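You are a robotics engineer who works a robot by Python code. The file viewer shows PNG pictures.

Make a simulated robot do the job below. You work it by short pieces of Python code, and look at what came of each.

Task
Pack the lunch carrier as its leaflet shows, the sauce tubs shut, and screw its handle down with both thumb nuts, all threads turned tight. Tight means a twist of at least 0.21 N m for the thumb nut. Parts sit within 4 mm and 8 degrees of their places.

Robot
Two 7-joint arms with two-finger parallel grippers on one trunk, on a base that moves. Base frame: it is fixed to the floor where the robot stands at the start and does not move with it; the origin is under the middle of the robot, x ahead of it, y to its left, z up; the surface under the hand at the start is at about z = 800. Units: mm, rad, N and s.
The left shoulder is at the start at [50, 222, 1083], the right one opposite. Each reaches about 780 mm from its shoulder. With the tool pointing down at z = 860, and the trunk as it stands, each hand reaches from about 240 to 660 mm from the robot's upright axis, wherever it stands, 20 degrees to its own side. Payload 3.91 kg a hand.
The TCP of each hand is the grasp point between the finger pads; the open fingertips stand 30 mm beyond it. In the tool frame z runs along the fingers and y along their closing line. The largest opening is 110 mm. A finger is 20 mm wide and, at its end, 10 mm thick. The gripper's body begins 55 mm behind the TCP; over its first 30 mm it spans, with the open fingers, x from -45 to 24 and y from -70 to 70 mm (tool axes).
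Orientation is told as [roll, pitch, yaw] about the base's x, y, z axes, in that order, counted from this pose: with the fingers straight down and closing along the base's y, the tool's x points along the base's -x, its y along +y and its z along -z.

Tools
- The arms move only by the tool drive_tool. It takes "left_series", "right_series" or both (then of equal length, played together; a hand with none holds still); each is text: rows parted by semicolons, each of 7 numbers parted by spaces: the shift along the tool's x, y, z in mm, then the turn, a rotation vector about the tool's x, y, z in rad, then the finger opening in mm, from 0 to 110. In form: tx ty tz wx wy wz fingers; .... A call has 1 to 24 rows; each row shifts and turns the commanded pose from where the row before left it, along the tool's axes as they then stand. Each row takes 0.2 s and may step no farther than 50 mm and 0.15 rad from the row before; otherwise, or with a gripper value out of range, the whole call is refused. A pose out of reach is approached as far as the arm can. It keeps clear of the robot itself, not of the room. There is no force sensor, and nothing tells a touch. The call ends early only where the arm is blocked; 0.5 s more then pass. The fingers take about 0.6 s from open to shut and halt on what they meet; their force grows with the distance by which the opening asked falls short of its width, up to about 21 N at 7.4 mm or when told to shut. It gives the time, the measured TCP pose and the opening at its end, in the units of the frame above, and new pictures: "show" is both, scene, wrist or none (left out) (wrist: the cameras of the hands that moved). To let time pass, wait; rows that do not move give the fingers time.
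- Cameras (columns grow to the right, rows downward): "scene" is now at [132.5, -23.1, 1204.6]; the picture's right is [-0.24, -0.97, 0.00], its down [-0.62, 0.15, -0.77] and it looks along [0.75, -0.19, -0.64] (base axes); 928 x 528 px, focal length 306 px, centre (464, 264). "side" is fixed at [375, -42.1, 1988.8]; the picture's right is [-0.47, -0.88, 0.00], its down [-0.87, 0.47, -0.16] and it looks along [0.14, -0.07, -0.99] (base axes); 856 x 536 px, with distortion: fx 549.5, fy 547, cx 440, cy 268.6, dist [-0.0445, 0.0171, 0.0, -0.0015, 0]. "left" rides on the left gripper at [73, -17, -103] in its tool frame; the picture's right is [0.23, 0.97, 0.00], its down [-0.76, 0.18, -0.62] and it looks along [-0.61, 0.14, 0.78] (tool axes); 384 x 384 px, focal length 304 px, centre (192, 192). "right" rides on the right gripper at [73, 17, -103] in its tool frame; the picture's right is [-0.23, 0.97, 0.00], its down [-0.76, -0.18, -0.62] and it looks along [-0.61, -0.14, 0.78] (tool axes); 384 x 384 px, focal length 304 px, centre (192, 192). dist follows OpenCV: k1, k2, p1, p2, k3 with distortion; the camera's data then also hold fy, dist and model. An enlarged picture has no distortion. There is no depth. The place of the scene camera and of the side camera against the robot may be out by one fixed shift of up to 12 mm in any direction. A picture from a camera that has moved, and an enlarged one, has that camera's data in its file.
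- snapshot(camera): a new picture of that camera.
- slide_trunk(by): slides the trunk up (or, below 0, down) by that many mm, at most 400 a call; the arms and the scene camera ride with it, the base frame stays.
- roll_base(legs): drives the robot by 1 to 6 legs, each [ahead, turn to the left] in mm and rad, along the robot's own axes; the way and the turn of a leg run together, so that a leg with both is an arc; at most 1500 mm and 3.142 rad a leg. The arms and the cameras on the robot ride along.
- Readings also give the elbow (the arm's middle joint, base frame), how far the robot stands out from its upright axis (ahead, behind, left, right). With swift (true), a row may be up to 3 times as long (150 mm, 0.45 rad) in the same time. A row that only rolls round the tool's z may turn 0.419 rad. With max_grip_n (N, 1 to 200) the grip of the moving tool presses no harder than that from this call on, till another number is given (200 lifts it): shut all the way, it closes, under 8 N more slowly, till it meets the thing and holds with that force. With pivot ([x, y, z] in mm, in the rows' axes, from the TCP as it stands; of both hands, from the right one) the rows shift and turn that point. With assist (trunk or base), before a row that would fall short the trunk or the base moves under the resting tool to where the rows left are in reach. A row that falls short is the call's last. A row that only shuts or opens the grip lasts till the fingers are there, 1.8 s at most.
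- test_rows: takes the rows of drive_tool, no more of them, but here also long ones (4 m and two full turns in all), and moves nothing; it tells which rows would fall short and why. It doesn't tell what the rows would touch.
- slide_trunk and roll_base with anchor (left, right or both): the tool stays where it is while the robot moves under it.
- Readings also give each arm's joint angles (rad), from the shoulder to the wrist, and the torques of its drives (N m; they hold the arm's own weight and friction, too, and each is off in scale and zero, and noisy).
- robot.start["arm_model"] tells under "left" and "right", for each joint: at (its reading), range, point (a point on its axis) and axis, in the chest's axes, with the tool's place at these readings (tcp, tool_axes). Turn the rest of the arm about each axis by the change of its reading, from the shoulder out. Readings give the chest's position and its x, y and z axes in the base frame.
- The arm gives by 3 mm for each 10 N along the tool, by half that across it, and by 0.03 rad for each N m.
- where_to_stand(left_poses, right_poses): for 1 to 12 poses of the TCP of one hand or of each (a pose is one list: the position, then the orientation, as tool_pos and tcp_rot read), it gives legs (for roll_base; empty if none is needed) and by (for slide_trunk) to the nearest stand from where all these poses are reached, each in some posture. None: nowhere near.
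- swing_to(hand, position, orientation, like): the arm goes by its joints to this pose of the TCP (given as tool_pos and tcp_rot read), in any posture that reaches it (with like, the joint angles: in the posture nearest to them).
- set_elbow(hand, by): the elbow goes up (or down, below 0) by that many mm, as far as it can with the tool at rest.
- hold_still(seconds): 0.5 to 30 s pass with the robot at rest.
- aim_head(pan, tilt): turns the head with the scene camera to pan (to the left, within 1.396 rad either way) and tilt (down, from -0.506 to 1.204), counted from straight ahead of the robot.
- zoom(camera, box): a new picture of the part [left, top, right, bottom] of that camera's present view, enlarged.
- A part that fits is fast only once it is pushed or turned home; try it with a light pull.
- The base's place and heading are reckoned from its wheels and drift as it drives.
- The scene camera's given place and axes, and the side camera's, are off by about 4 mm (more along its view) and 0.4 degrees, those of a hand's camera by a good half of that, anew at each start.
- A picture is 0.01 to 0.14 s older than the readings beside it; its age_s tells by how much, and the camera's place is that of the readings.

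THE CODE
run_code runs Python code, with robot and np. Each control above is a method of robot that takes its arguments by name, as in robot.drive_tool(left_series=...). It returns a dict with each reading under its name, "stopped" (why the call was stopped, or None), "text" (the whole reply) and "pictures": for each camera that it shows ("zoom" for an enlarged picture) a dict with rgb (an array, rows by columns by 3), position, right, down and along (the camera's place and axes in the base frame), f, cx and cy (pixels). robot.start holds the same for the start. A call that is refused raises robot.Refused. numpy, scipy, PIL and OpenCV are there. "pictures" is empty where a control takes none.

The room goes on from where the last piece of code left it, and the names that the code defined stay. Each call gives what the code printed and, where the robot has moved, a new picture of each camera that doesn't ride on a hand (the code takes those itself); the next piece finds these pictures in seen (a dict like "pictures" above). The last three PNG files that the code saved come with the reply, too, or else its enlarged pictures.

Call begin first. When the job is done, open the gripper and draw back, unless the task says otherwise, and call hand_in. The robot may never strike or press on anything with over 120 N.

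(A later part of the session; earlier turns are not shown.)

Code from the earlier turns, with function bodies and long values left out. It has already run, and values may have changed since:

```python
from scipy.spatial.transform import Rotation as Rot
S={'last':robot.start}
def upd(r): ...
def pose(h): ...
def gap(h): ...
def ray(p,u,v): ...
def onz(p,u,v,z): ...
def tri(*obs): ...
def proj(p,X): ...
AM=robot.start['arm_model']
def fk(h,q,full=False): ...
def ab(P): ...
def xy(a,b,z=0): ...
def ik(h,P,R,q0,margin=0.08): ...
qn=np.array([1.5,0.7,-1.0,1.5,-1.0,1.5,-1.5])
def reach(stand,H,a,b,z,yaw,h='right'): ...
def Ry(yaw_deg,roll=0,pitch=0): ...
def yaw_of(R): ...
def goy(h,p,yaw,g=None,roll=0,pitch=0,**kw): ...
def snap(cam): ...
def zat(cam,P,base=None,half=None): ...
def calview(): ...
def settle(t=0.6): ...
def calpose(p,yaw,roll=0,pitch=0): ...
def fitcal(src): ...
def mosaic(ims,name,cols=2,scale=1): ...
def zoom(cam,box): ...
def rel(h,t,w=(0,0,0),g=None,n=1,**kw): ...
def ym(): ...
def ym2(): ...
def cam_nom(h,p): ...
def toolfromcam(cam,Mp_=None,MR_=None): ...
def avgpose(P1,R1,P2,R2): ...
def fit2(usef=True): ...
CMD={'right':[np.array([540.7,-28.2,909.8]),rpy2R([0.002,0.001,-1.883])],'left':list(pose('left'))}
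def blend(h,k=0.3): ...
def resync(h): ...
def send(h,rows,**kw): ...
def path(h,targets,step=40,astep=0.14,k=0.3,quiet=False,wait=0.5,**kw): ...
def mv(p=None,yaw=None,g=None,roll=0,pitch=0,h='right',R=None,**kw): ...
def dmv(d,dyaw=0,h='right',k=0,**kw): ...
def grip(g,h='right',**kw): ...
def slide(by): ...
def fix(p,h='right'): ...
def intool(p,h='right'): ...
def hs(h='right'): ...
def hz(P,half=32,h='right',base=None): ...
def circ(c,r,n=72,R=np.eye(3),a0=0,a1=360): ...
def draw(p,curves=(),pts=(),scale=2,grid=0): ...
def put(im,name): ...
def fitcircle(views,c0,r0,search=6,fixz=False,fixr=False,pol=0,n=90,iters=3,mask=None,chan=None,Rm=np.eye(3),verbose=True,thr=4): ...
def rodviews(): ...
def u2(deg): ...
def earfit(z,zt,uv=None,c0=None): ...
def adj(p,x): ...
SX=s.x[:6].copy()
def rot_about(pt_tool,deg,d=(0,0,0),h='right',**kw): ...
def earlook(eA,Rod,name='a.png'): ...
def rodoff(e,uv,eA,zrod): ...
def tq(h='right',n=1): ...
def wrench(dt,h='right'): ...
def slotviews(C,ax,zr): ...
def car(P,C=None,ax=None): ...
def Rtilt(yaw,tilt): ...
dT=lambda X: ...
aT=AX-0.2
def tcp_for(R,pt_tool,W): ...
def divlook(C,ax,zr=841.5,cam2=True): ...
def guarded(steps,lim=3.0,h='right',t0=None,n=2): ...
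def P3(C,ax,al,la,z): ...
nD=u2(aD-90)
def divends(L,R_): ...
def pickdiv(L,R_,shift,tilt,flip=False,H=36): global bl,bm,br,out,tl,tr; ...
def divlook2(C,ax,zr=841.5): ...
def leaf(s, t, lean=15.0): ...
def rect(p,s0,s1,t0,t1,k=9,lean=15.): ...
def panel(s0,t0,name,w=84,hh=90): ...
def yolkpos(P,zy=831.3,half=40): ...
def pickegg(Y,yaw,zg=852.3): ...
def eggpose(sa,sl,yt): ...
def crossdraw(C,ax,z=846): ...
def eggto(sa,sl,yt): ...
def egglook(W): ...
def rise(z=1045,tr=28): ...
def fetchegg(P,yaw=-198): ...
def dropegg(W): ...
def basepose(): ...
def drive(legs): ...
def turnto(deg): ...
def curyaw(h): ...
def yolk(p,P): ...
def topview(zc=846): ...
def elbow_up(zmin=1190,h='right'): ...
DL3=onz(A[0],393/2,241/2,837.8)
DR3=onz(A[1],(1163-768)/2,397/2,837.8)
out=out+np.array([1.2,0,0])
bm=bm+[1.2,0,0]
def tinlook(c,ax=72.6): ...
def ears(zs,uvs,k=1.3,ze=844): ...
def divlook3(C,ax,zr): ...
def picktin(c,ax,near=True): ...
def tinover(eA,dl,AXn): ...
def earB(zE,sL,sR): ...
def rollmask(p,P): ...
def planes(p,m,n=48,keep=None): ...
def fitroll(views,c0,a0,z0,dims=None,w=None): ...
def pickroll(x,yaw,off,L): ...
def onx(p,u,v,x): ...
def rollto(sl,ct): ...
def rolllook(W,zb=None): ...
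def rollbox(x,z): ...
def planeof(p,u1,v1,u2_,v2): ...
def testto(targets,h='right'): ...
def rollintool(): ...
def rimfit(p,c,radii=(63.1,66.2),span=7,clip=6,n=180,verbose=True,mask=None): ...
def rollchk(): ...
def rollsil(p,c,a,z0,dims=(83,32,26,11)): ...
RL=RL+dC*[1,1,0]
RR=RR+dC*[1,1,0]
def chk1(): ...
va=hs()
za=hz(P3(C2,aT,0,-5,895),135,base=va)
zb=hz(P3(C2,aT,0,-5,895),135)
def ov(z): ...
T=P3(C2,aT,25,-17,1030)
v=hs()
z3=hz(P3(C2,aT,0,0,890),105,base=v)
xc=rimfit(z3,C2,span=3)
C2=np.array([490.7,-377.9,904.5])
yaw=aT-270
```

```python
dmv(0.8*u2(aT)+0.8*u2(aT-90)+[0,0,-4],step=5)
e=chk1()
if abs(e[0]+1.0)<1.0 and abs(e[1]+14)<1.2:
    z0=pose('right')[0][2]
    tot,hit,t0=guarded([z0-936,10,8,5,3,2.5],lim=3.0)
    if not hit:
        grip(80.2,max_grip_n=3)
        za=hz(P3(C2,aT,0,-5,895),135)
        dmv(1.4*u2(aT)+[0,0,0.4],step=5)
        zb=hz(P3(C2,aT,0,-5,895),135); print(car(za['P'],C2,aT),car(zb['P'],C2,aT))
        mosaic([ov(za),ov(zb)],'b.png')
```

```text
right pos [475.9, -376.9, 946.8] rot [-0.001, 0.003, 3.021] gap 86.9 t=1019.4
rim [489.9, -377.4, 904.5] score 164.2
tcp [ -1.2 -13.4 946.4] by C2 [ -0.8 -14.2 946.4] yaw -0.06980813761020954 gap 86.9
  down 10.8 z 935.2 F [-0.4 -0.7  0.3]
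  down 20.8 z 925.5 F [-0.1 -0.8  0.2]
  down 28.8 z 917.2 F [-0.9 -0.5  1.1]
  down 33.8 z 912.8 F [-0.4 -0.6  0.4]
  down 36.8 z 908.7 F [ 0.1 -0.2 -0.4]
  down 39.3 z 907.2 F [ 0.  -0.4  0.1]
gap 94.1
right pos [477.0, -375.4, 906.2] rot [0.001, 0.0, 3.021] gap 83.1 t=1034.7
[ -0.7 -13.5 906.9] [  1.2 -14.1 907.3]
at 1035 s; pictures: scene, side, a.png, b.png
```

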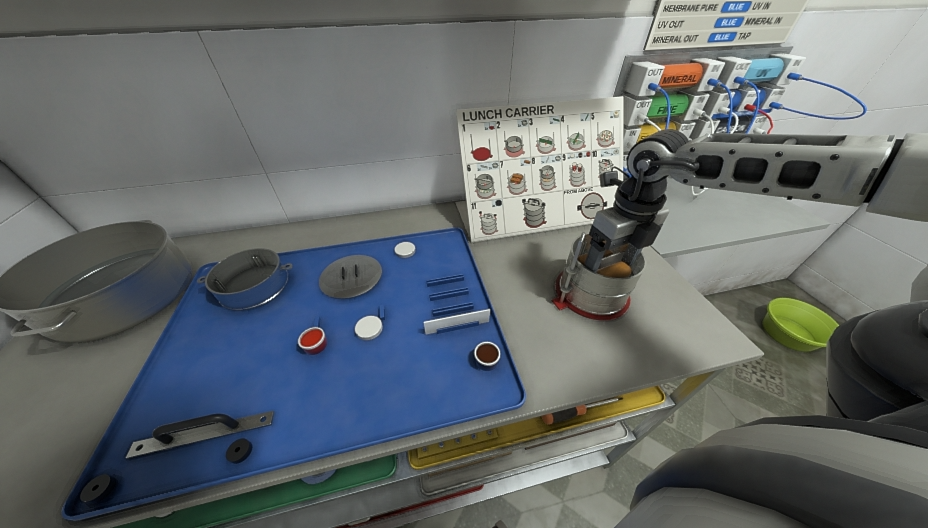

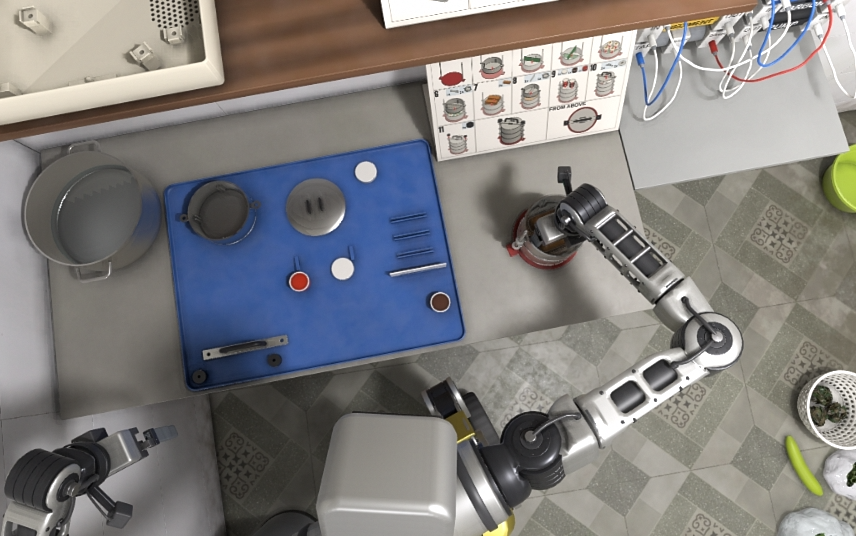

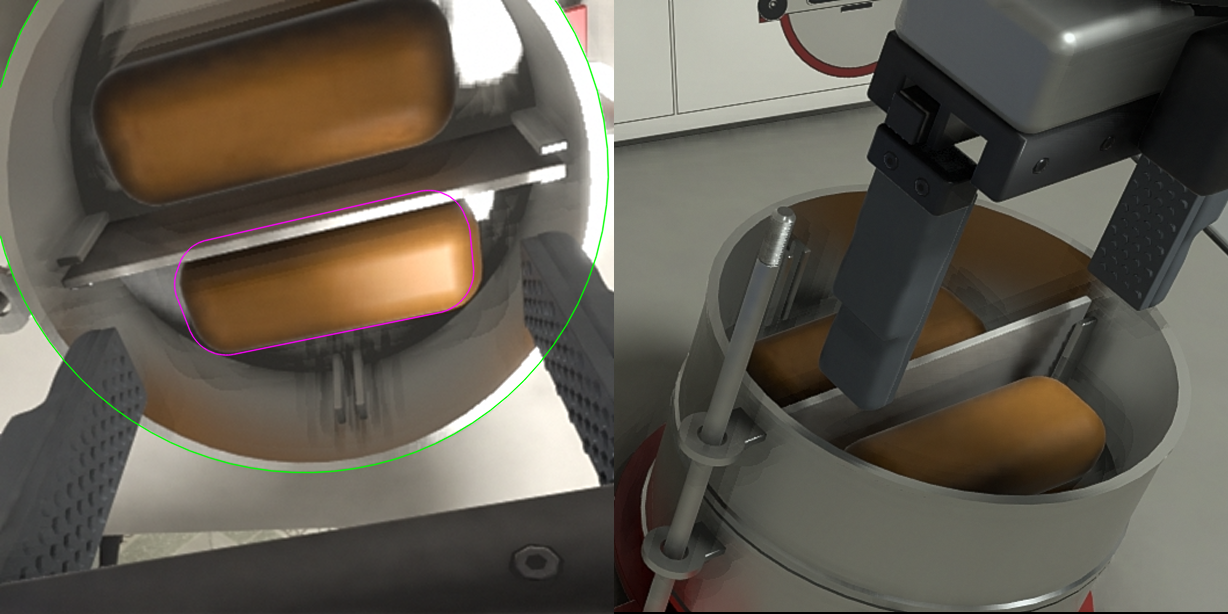

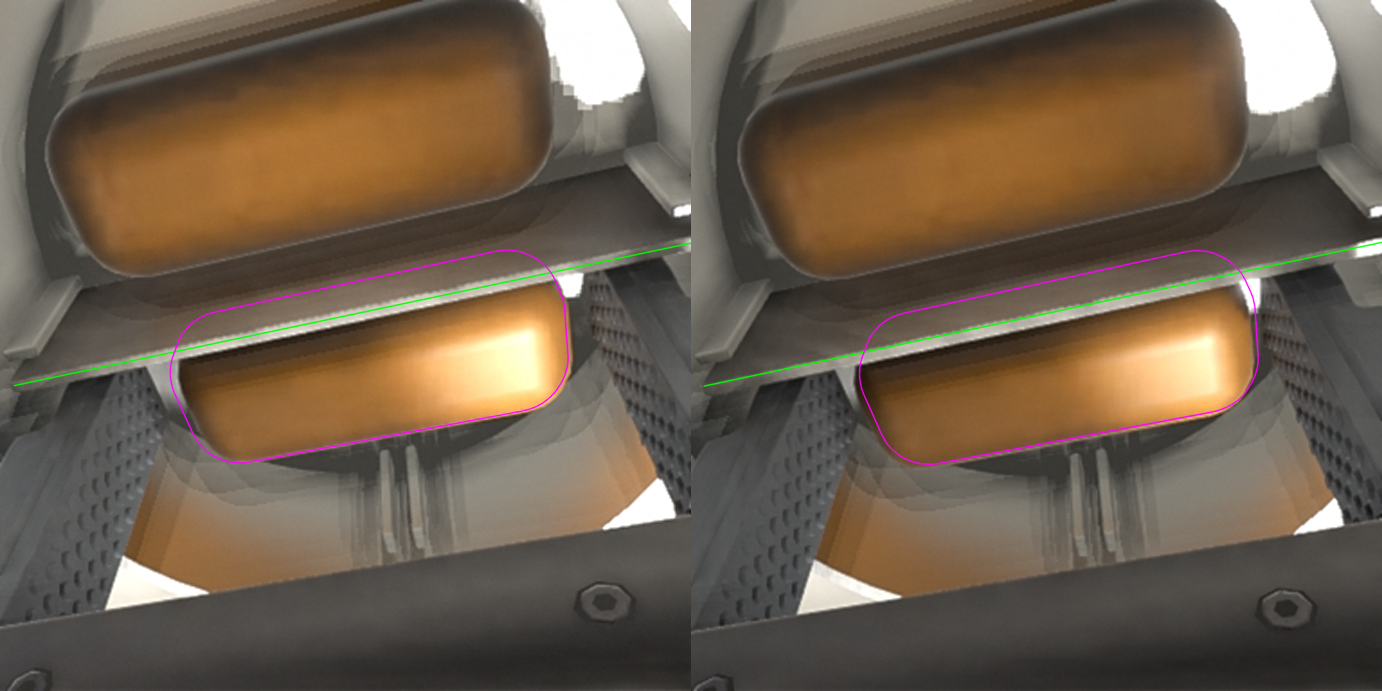

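```python
settle(1); print(gap('right'))
grip(86.5,max_grip_n=200)
slide(12)
rise(1030,30)
yaw=aT-180
T=P3(C2,aT,25,-17,1030); mv(T,yaw,step=15,astep=0.12)
v=hs(); z3=hz(P3(C2,aT,0,0,890),105,base=v); xc=rimfit(z3,C2,span=4)
sz=adj(zat('scene',P3(C2,aT,0,0,890),half=80),SX); xb=rimfit(sz,C2,span=4)
mosaic([draw(z3,[rollsil(z3,P3(xc,aT,0,23,0),aT,858,(86,32,26,11)),rollsil(z3,P3(xc,aT,0,-23,0),aT,858,(82,32,26,11)),circ(xc,66.2)],scale=2),draw(sz,[circ(xb,66.2)],[RL,RR],scale=1.45)[:,290:1058]],'a.png')
```

```text
80.4
gap 86.7
right pos [476.3, -351.0, 1031.0] rot [-0.003, -0.003, -1.693] gap 86.7 t=1044.9
rim [490.6, -378.4, 904.5] score 261.9
rim [489.7, -378.9, 904.5] score 258.0
at 1045 s; pictures: scene, side, a.png
```

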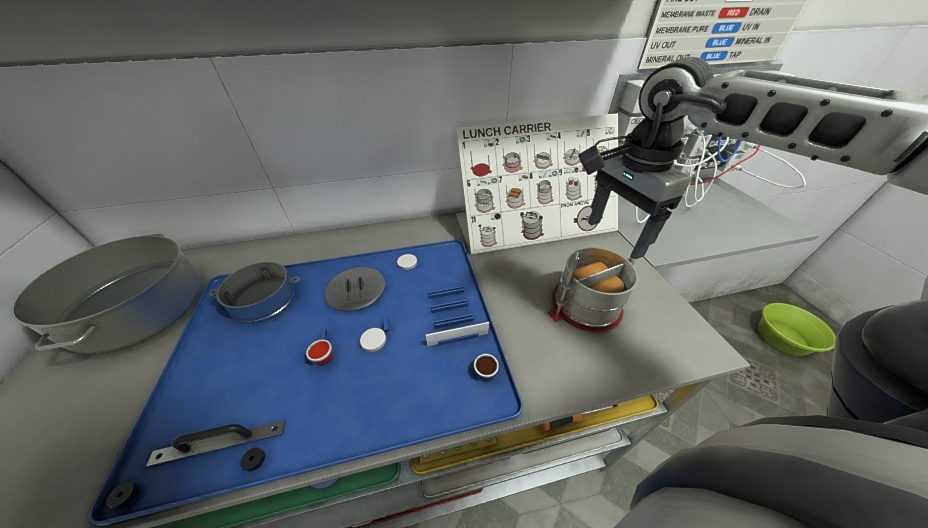

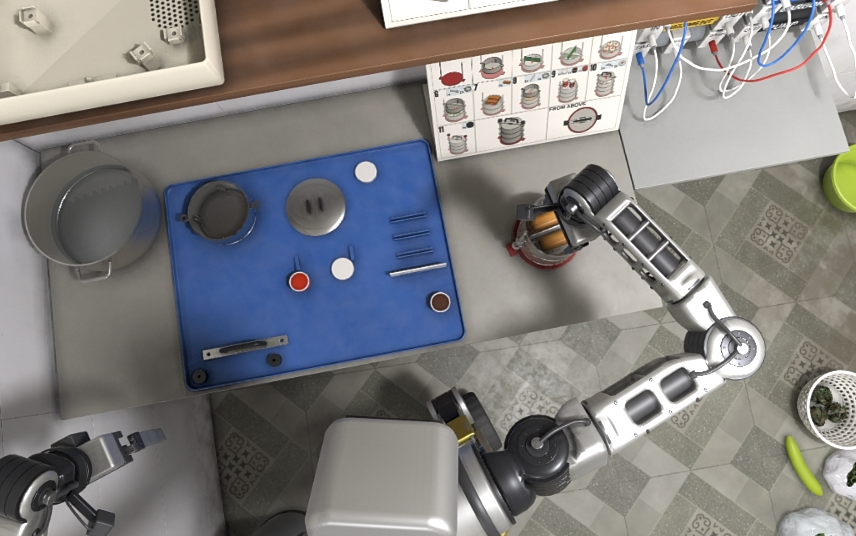

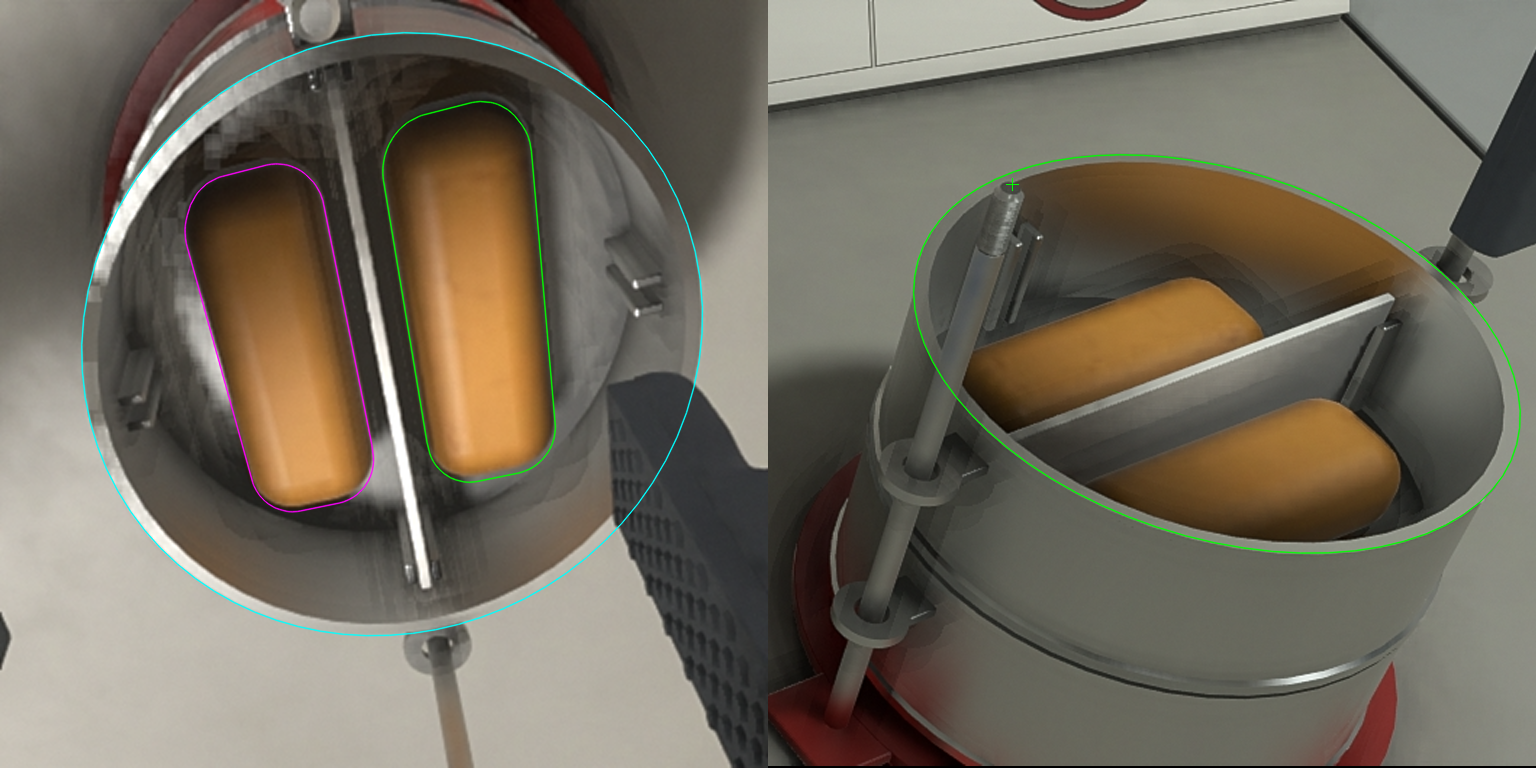

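```python
C2=np.array([490.5,-378.3,904.5])
L4=DL3-40*nD; R4=DR3-40*nD; print(L4,R4)
p=CMD['right'][0]; mv([p[0],p[1],1055],step=20,quiet=True)
M=(L4+R4)/2; a=np.degrees(np.arctan2(*(L4-R4)[1::-1])); print(a)
mv([M[0],M[1]-20,1055],a-180,g=14,step=30,quiet=True); elbow_up()
mv(M+u2(a)*-10+[0,0,935-M[2]],a-180,step=25); print(S['last']['right_elbow'])
A=divends(L4,R4)
```

```text
[572.7 -35.4 837.8] [ 536.9 -150.8  837.8]
72.77582483331992
elbow [375.4, -331.7, 1190.6] None
right pos [552.2, -102.4, 932.1] rot [0.001, -0.003, -1.872] gap 14.0 t=1052.1
[375.5, -328.5, 1142.9]
Traceback (most recent call last):
  File "code127", line 7, in <module>
    A=divends(L4,R4)
  File "code48", line 9, in divends
    mosaic([draw(z,pts=[L,R_],scale=2) for z in A],'a.png',2); return A
            ~~~~^^^^^^^^^^^^^^^^^^^^^^
  File "code20", line 66, in draw
    im=cv2.resize(p['rgb'].astype(np.uint8),None,fx=scale,fy=scale,interpolation=cv2.INTER_CUBIC)
                  ~^^^^^^^
TypeError: 'NoneType' object is not subscriptable
at 1052 s; pictures: scene, side, 1964_zoom.png
```

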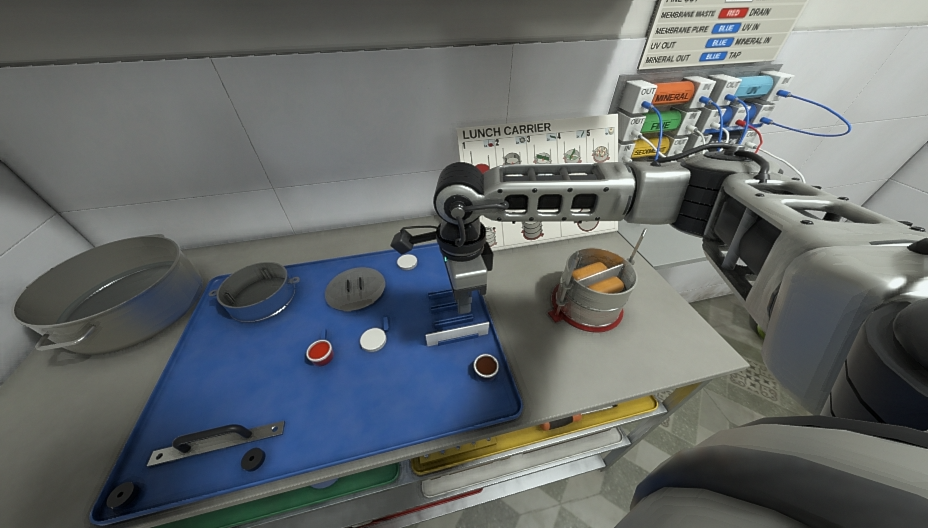

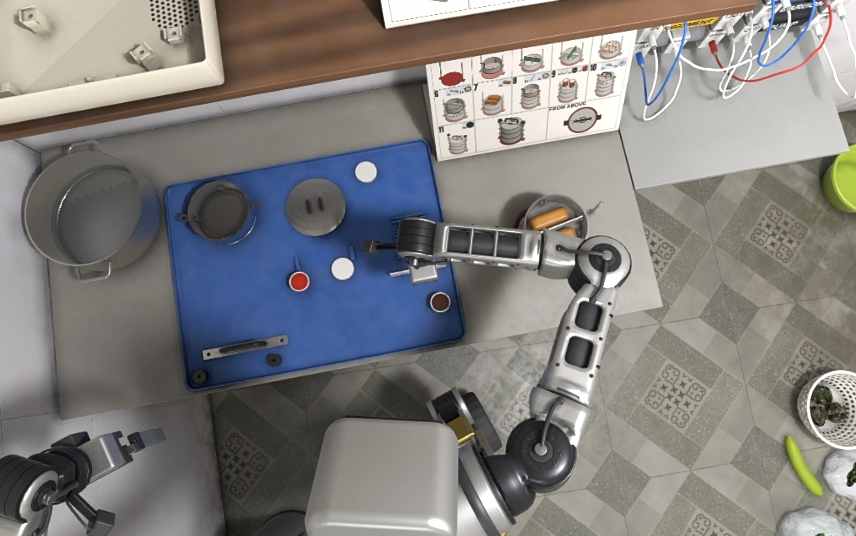

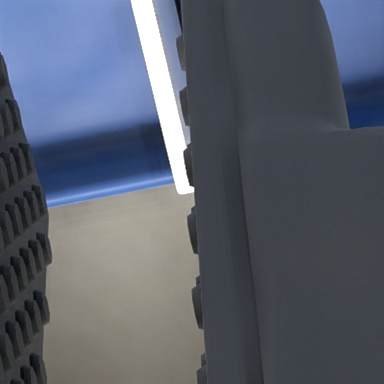

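```python
elbow_up()
mv(M+u2(a)*30+[0,0,935-M[2]],a-180,g=60,step=25); print(S['last']['right_elbow'])
A=divends(L4,R4)
```

```text
elbow [382.4, -329.8, 1179.5] None
right pos [564.4, -63.4, 935.1] rot [-0.003, -0.001, -1.873] gap 59.9 t=1055.0
[412.5, -297.9, 1185.0]
at 1055 s; pictures: scene, side, a.png
```

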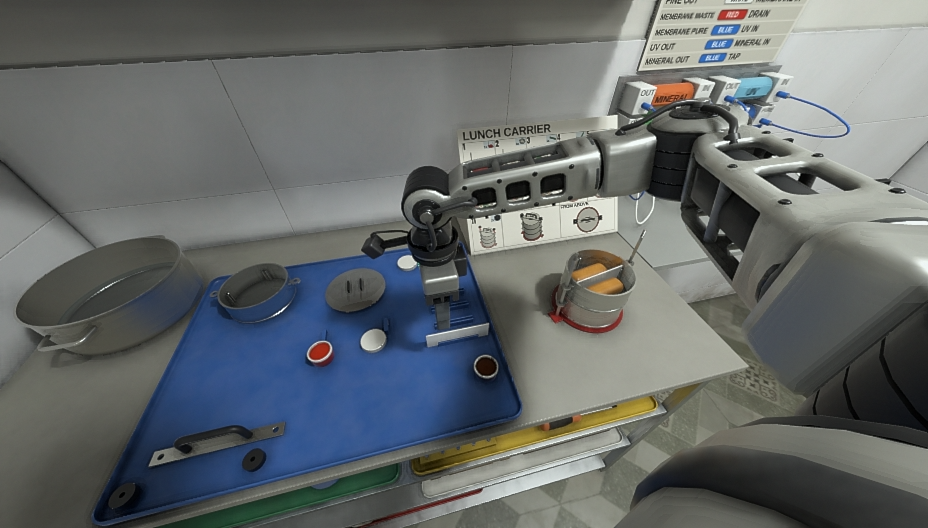

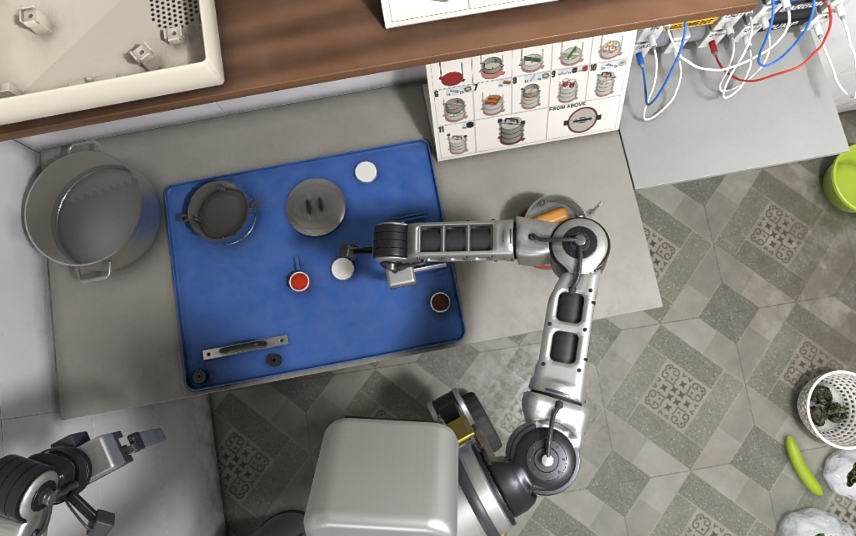

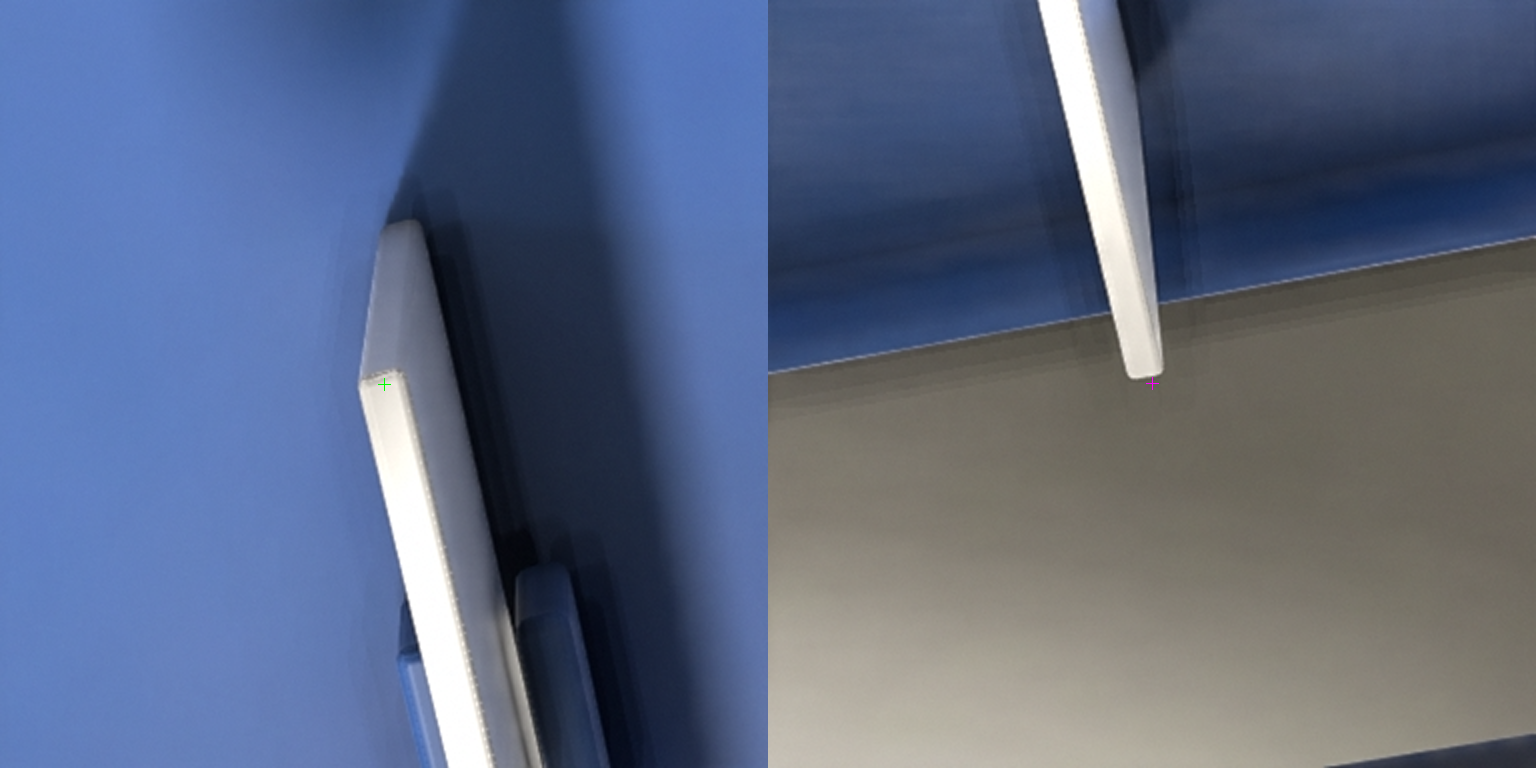

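```python
L4=onz(A[0],381/2,376/2,837.8); R4=onz(A[1],(1146-768)/2,377/2,837.8); print(L4,R4,np.linalg.norm(L4-R4))
sb=adj(snap('scene'),SX); zt=adj(zat('scene',[872,235,840],sb,half=60),SX); CT=rimfit(zt,[872,235,854.4],span=12); print(ab(CT))
put(draw(zt,[circ(CT,66.2)],scale=1),'a.png')
print(qn)
bp,th=basepose()
def reachB(P,R,hd,H,q0=None):
    Rz=Rot.from_euler('z',hd,degrees=True).as_matrix()
    Pc=Rz.T@(np.array(P)-[bp[0],bp[1],H]); q,e=ik('right',Pc,Rz.T@R,qn if q0 is None else q0); return np.round(q,2),e
for hd in (42,48,52,58):
  for tilt,shift in ((13,-16),(0,0)):
    Rg=Rtilt(-198,tilt); P=CT*[1,1,0]+u2(-18)*shift
    print(hd,tilt,[reachB(P+[0,0,z_],Rg,hd,1200) for z_ in (852,915)])
print(S['last']['left_tool_pos'],S['last']['left_elbow']); print(S['last']['text'][-700:])
```

```text
[572.7 -35.  837.8] [ 536.8 -150.1  837.8] 120.57827938834295
rim [862.9, 222.4, 854.4] score 187.4
[751.9 478.2 854.4]
[ 1.5  0.7 -1.   1.5 -1.   1.5 -1.5]
42 13 [(array([ 1.1,  0.5, -2.5,  0.1, -2.8, -0.7, -2.9]), np.float64(231.65082772555323)), (array([ 1.5,  0.7, -2.5,  1.1, -2.8,  0.2, -2.9]), np.float64(266.8866802130334))]
42 0 [(array([ 1.1,  0.5, -2.5,  0.1, -2.8, -0.9, -2.9]), np.float64(214.39309282797328)), (array([ 1.2,  0.6, -2.5,  0.1, -2.8, -1.1, -2.9]), np.float64(234.366993625873))]
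48 13 [(array([ 1. ,  0.6, -2.5,  0.1, -2.8, -0.8, -2.9]), np.float64(218.8864332594155)), (array([ 1.1,  0.6, -2.5,  0.1, -2.8, -0.9, -2.9]), np.float64(245.10893547825216))]
48 0 [(array([ 1.1,  0.6, -2.5,  0.1, -2.8, -1. , -2.9]), np.float64(199.05343347293646)), (array([ 1.1,  0.7, -2.5,  0.1, -2.8, -1.1, -2.9]), np.float64(222.18267510284522))]
52 13 [(array([ 1. ,  0.7, -2.5,  0.1, -2.8, -0.8, -2.9]), np.float64(209.72967906582753)), (array([ 1.1,  0.7, -2.5,  0.1, -2.8, -0.9, -2.9]), np.float64(237.76579948437129))]
52 0 [(array([ 1. ,  0.7, -2.5,  0.1, -2.8, -1. , -2.9]), np.float64(188.05758181501798)), (array([ 1.1,  0.8, -2.5,  0.1, -2.8, -1.1, -2.9]), np.float64(213.18117808004908))]
58 13 [(array([ 0.9,  0.8, -2.5,  0.1, -2.8, -0.8, -2.9]), np.float64(194.5989504516003)), (array([ 1. ,  0.8, -2.5,  0.1, -2.8, -1. , -2.9]), np.float64(224.9214619240743))]
58 0 [(array([ 1. ,  0.8, -2.5,  0.1, -2.8, -1.1, -2.9]), np.float64(169.91332430731703)), (array([ 1.1,  0.9, -2.5,  0.1, -2.8, -1.2, -2.9]), np.float64(197.74281586500274))]
[467.2, 452.7, 1143.7] [263.3, 629.2, 1235.6]
[1.873, 1.367, -1.449, 2.098, -1.297, 1.895, -2.36]
left_joint torques: [4.8, -2.05, 5.71, -1.83, 0.03, -0.01, -0.02]
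left_elbow: [263.3, 629.2, 1235.6]
right_tool_pos: [564.4, -63.4, 935.1]
right_tcp_rot: [-0.003, -0.001, -1.873]
right_finger_gap: 59.9
right_joint angles: [1.473, 0.789, -1.726, 1.831, -1.695, 1.374, -0.208]
right_joint torques: [12.59, 1.01, 5.83, -0.01, 0.07, 0.02, -0.24]
right_elbow: [412.5, -297.9, 1185.0]
trunk travel left (down, up): [-448.0, 34.0]
robot x, y, heading: [136.6, 118.6, 0.007]
stands out: [489.0, 293.0, 573.0, 484.0]
chest position: [137.3, 117.4, 1209.5]
chest axes: [[1.0, 0.0032, 0.0], [-0.0032, 1.0, 0.0], [0.0, 0.0, 1.0]]
head pan, tilt: [-0.548, 0.75]
at 1055 s; pictures: a.png
```

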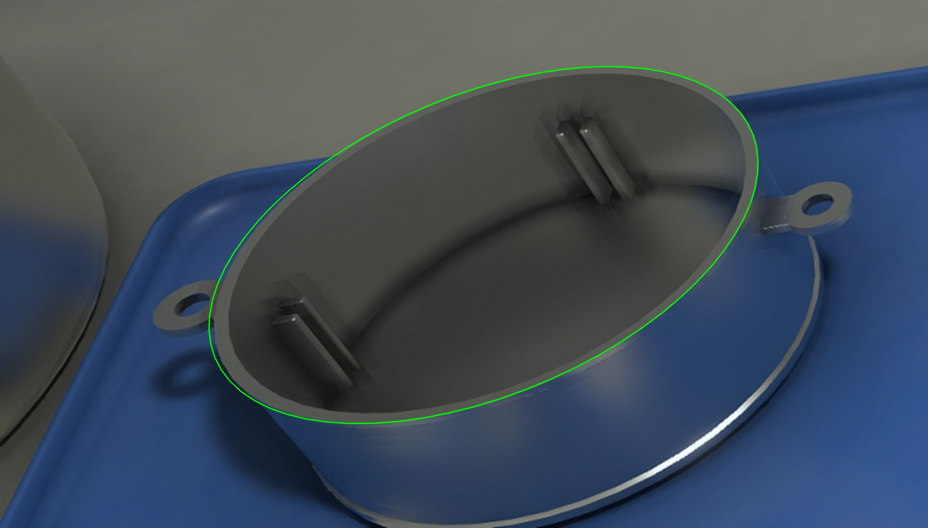

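```python
q0_=np.array([1.473,0.789,-1.726,1.3,-1.695,1.374,1.2])
print(np.round(AM['right']['range'],2).tolist())
for hd in (42,48,52,58):
  for tilt,shift in ((13,-16),(0,0)):
    Rg=Rtilt(-198,tilt); P=CT*[1,1,0]+u2(-18)*shift
    print(hd,tilt,[(r[0].tolist(),round(r[1],1)) for r in [reachB(P+[0,0,z_],Rg,hd,1200,q0_) for z_ in (852,915)]])
```

```text
[[-1.15, 2.97], [-0.4, 2.57], [-2.57, 2.57], [0.03, 2.51], [-2.86, 2.86], [-2.01, 2.01], [-3.0, 3.0]]
42 13 [([1.31, 0.54, -1.71, 0.61, -1.7, 1.15, 1.2], np.float64(0.0)), ([1.44, 0.63, -1.71, 0.79, -1.72, 1.27, 1.26], np.float64(0.0))]
42 0 [([1.3, 0.38, -1.65, 0.14, -1.43, 1.26, 0.8], np.float64(20.0)), ([1.4, 0.39, -1.58, 0.14, -1.52, 1.39, 0.8], np.float64(8.6))]
48 13 [([1.32, 0.77, -1.73, 0.84, -1.72, 1.13, 1.31], np.float64(0.0)), ([1.44, 0.85, -1.72, 0.98, -1.73, 1.26, 1.34], np.float64(0.0))]
48 0 [([1.28, 0.5, -1.64, 0.14, -1.4, 1.28, 0.77], np.float64(3.8)), ([1.39, 0.68, -1.6, 0.49, -1.51, 1.39, 0.95], np.float64(0.0))]
52 13 [([1.31, 0.91, -1.74, 0.95, -1.72, 1.12, 1.36], np.float64(0.0)), ([1.44, 0.98, -1.73, 1.08, -1.74, 1.26, 1.38], np.float64(0.0))]
52 0 [([1.25, 0.74, -1.57, 0.45, -1.48, 1.27, 0.92], np.float64(0.0)), ([1.39, 0.86, -1.61, 0.67, -1.5, 1.37, 1.03], np.float64(0.0))]
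58 13 [([1.31, 1.1, -1.76, 1.08, -1.72, 1.09, 1.41], np.float64(0.0)), ([1.44, 1.17, -1.74, 1.2, -1.75, 1.24, 1.42], np.float64(0.0))]
58 0 [([1.23, 0.98, -1.61, 0.69, -1.44, 1.22, 1.01], np.float64(0.0)), ([1.39, 1.08, -1.64, 0.85, -1.48, 1.34, 1.09], np.float64(0.0))]
at 1055 s; pictures: none, as the robot has not moved
```

```python
a1=pickdiv(L4,R4,-16,13)
print(out,S['last']['right_elbow'],S['last']['trunk travel left (down, up)'])
```

```text
right pos [550.4, -107.7, 900.8] rot [-0.001, 0.227, -1.872] gap 14.1 t=1056.4
right pos [548.9, -106.4, 874.1] rot [-0.001, 0.227, -1.872] gap 14.1 t=1057.6
right pos [549.3, -106.8, 851.8] rot [-0.001, 0.227, -1.872] gap 14.1 t=1059.2
gap 8.0
gap 1.3
grip at [ -5.6 -14.8  14.5]
right pos [548.1, -105.6, 917.6] rot [-0.001, 0.227, -1.872] gap 1.3 t=1064.3
Traceback (most recent call last):
  File "code131", line 1, in <module>
    a1=pickdiv(L4,R4,-16,13)
  File "code49", line 13, in pickdiv
    v=hs(); a1=intool(hz(v['P']+v['R']@(tl+bl)/2,32,base=v))
               ~~~~~~^^^^^^^^^^^^^^^^^^^^^^^^^^^^^^^^^^^^^^^
  File "code20", line 59, in intool
    q=dict(p); Rc=MRt[h]; q.update(position=MP[h],right=Rc[:,0],down=Rc[:,1],along=Rc[:,2]); return q
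TypeError: 'NoneType' object is not iterable
at 1064 s; pictures: scene, side
```

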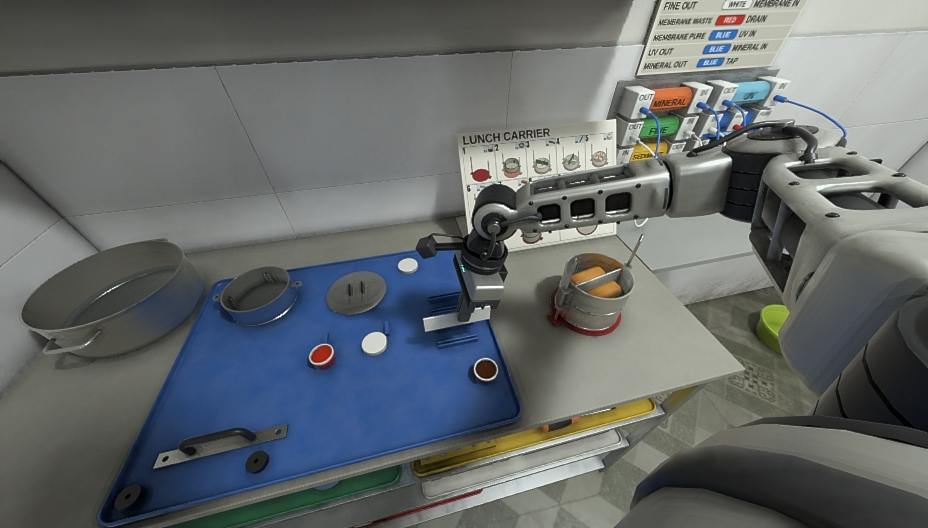

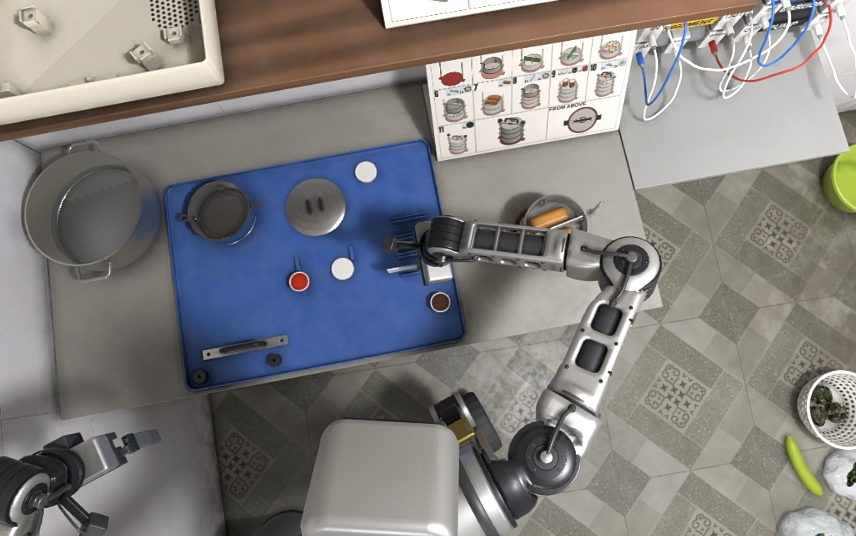

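```python
print(out)
v=hs(); sz=adj(zat('scene',v['P']-[0,0,30]),SX)
mosaic([draw(intool(v),[out],scale=1.8),draw(sz,[v['P']+out@v['R'].T],scale=1.3)[:,150:1100]],'a.png')
print(S['last']['right_elbow'],S['last']['trunk travel left (down, up)'])
```

```text
[[ 70.9   0.   31.2]
 [-46.6   0.    4.1]
 [-54.7   0.   39.2]
 [ 62.8   0.   66.3]
 [ 70.9   0.   31.2]]
[347.5, -351.3, 1181.5] [-462.0, 20.0]
at 1064 s; pictures: a.png
```

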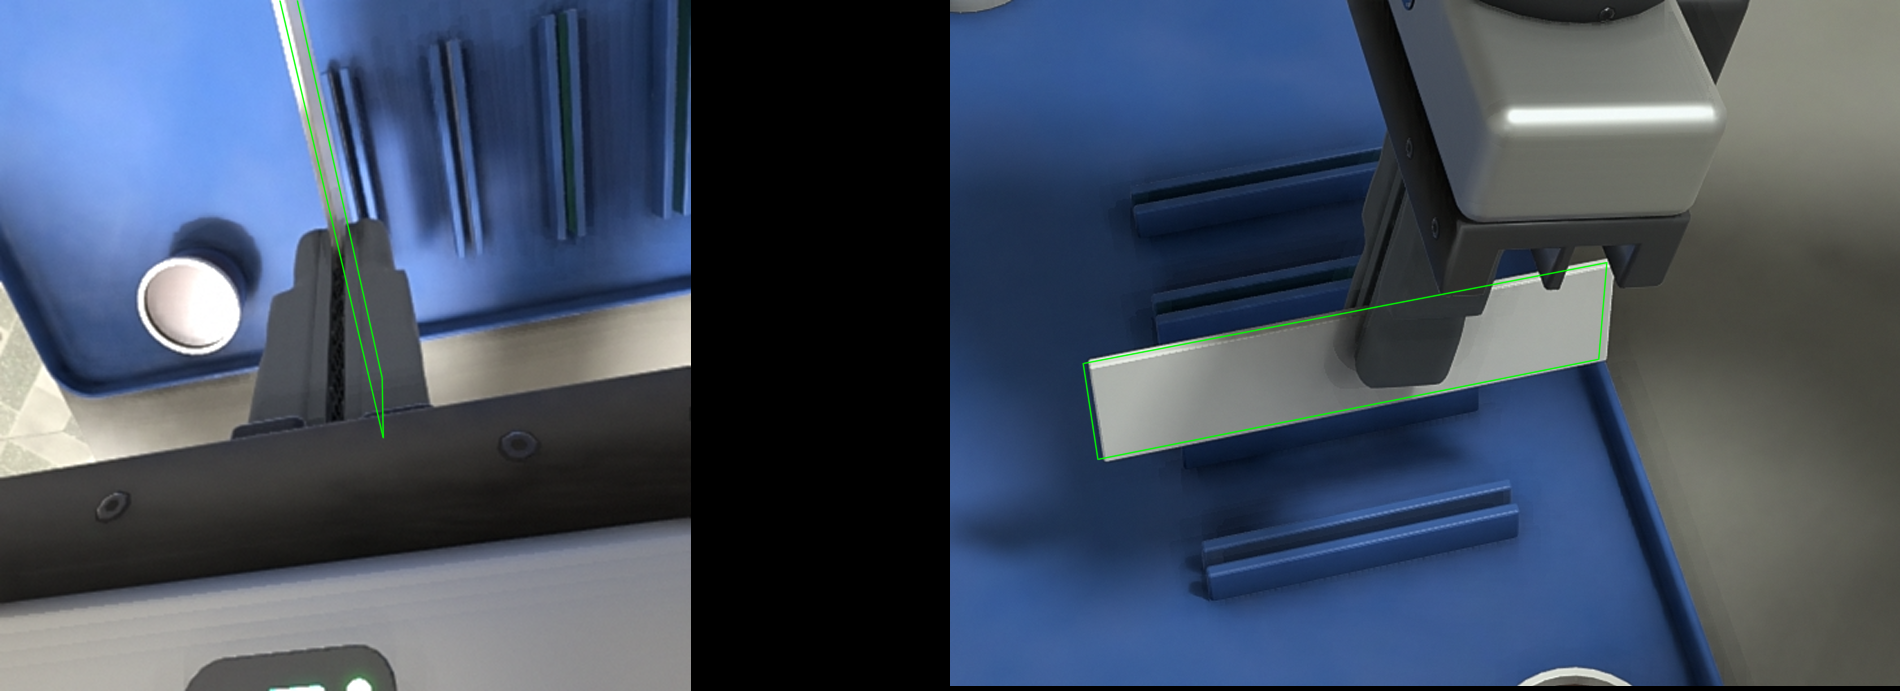

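```python
slide(-20)
p=CMD['right'][0]; mv([p[0],p[1],1000],step=25,quiet=True)
turnto(52)
r=upd(robot.aim_head(pan=-0.75,tilt=0.65))
print(S['last']['stands out'],S['last']['left_tool_pos'],S['last']['left_elbow'])
```

```text
base [135.8 117.1   0. ] 53.0 right pos [564.2, 313.2, 1001.1] rot [-0.003, 0.228, -0.948] gap 1.3 t=1071.2 [637.6, -6.2, 1196.4]
[470.0, 293.0, 573.0, 540.0] [68.0, 582.7, 1137.6] [-195.8, 525.0, 1230.0]
at 1072 s; pictures: scene, side
```

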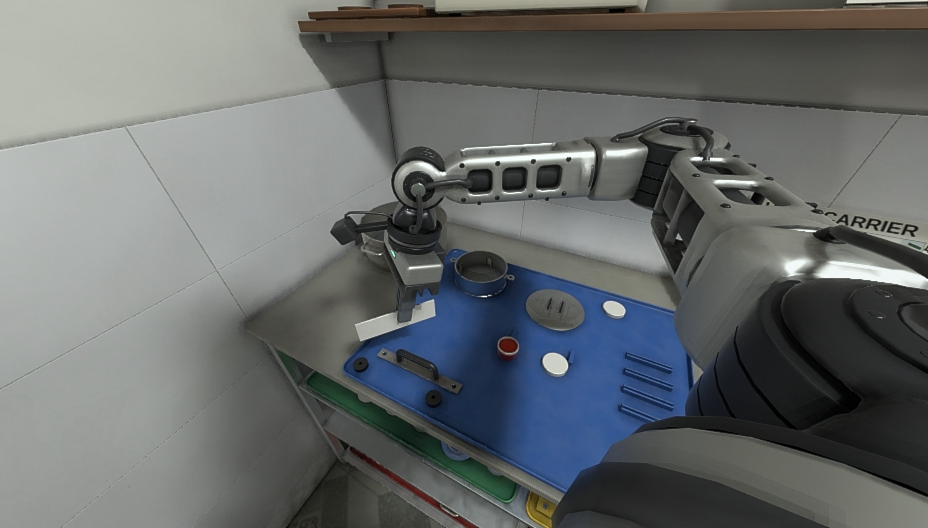

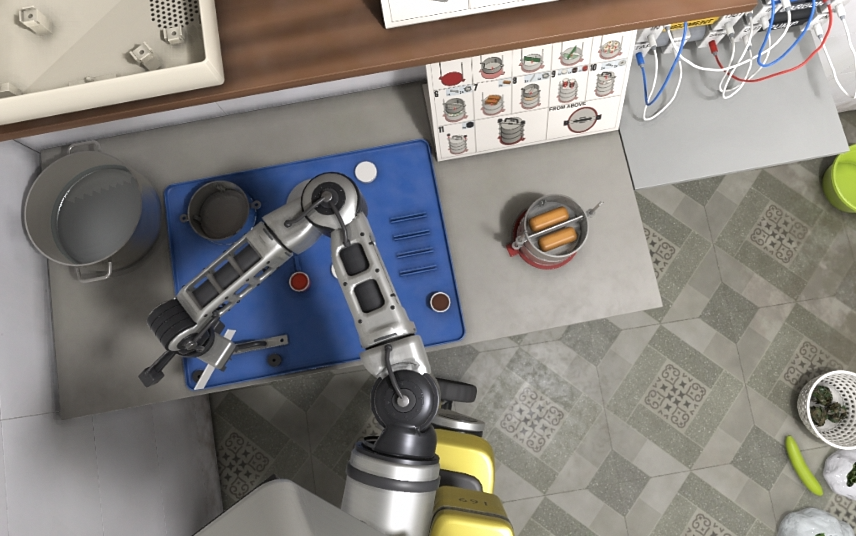

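```python
sb=adj(snap('scene'),SX); zt=adj(zat('scene',[868,230,840],sb,half=45),SX); CT=rimfit(zt,[868,230,854.4],span=12); print(ab(CT))
put(draw(zt,[circ(CT,66.2)],scale=1),'b.png')
mv([650,270,1000],R=Rtilt(-125,13),step=30,quiet=True)
mv([760,255,990],R=Rtilt(-198,13),step=30,quiet=True)
Rg=Rtilt(-198,13); T=tcp_for(Rg,bm,[CT[0],CT[1],900]); print(T)
mv(T,R=Rg,step=25)
print(S['last']['right_joint angles'],S['last']['right_elbow'])
v=hs(); put(draw(v,[circ(CT,66.2)],scale=2.2),'a.png')
```

```text
rim [867.1, 236.8, 854.4] score 262.7
[751.5 493.2 854.4]
[852.  241.7 950.5]
right pos [851.9, 246.6, 948.5] rot [-0.002, 0.227, 2.831] gap 1.3 t=1080.5
[1.429, 0.974, -1.578, 1.049, -1.803, 1.368, 1.351] [643.3, 27.7, 1176.2]
at 1080 s; pictures: scene, side, b.png, a.png
```

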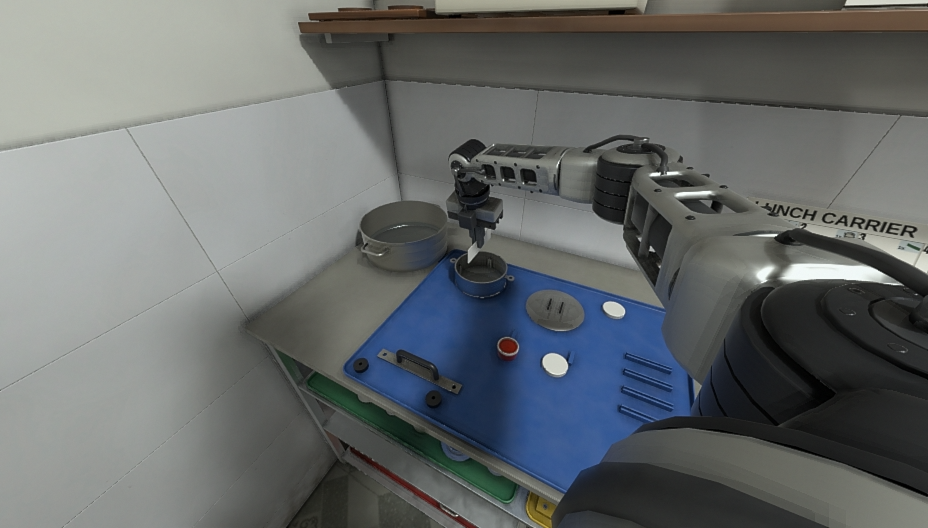

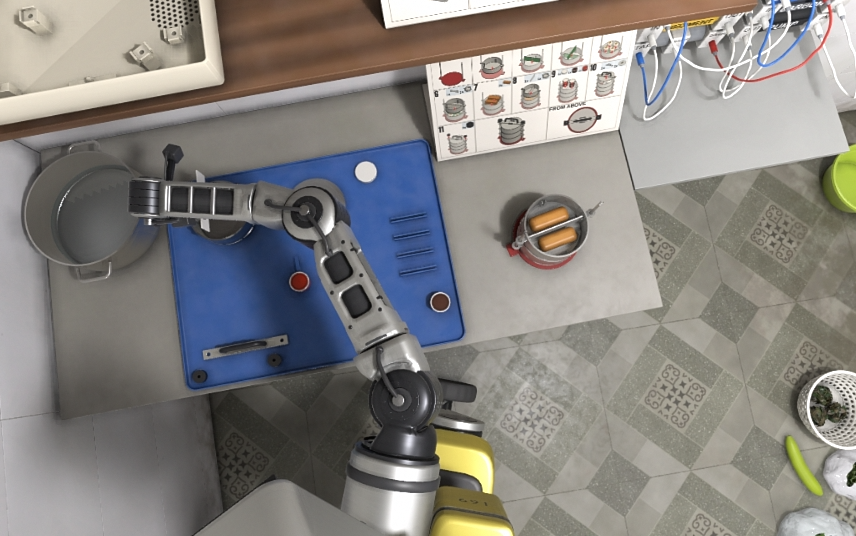

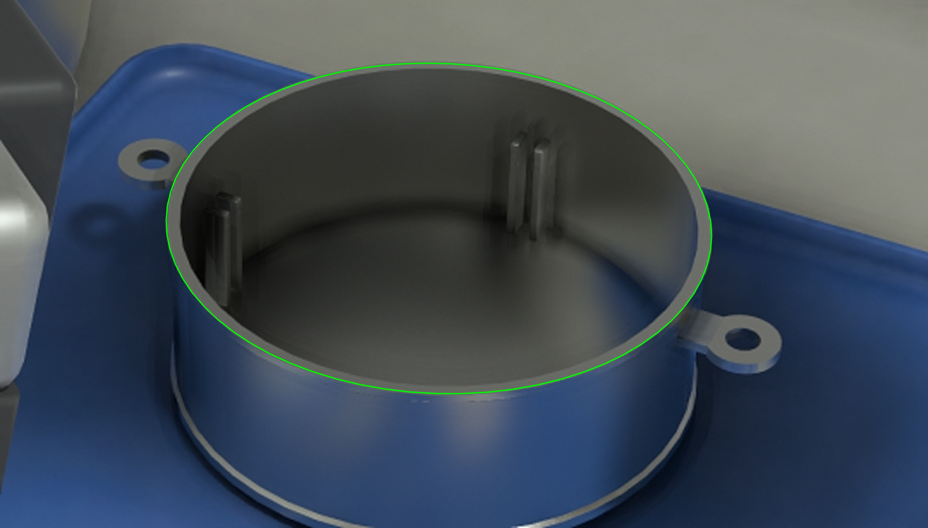

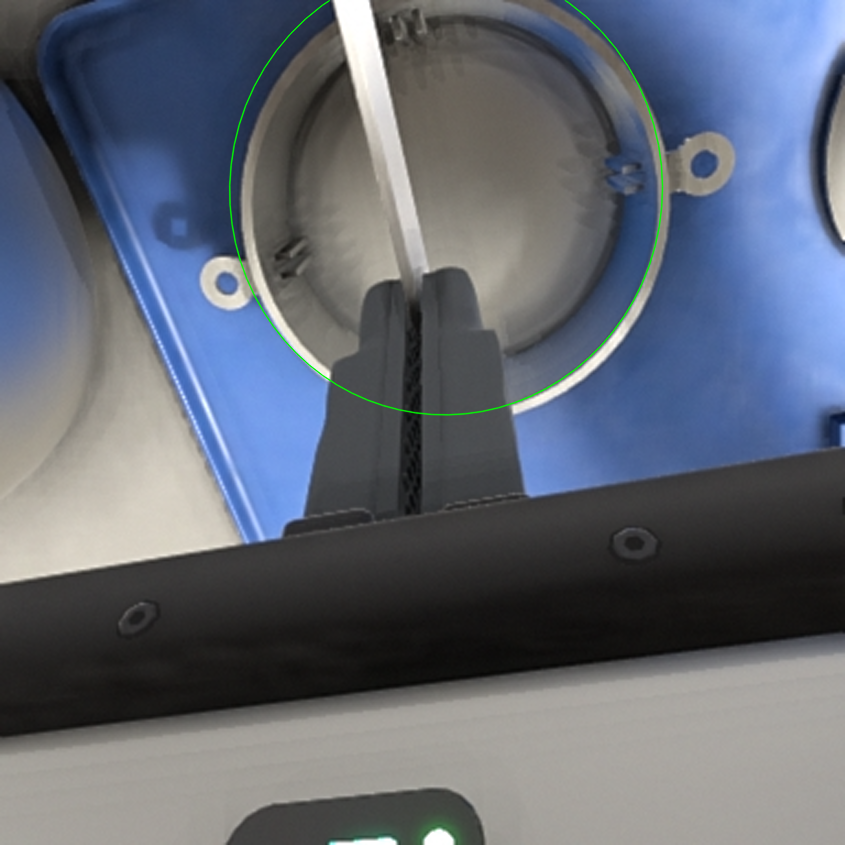

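```python
resync('right')
v=hs(); CT=rimfit(v,CT,span=8)
E=[];zs=[]
for (u_,v_) in ((227/2.2,283/2.2),(705/2.2,163/2.2)):
    e0=onz(v,u_,v_,844); zz=hz(e0,32,base=v); x=fitcircle([zz],e0,4.25,search=5,fixz=True); E.append(x[:3]); zs.append(draw(zz,[circ(x[:3],x[3])],scale=1.3))
axC=np.degrees(np.arctan2(*(E[0]-E[1])[1::-1])); print(np.linalg.norm(E[0]-E[1]),axC,(E[0]+E[1])/2)
def slotlines(C,ax,lat,z=839.3,w=2.25):
    return [np.array([P3(C,ax,s*w,lat*r,z) for r in (56,63)]) for s in (1,-1)]
Cm=((E[0]+E[1])/2+CT)/2; Cm[2]=854.4
zz=hz(P3(Cm,axC,0,59,839),32,base=v); zs.append(draw(zz,slotlines(Cm,axC,1),scale=1.3))
mosaic(zs,'a.png',3)
```

```text
rim [862.1, 236.4, 854.4] score 241.6
circle [884.66, 312.42, 844.0, 4.18] n [90] med res 0.05
circle [839.93, 159.98, 844.0, 4.19] n [90] med res 0.03
158.86666098477164 73.64770093943801 [862.3 236.2 844. ]
at 1081 s; pictures: scene, side, a.png
```

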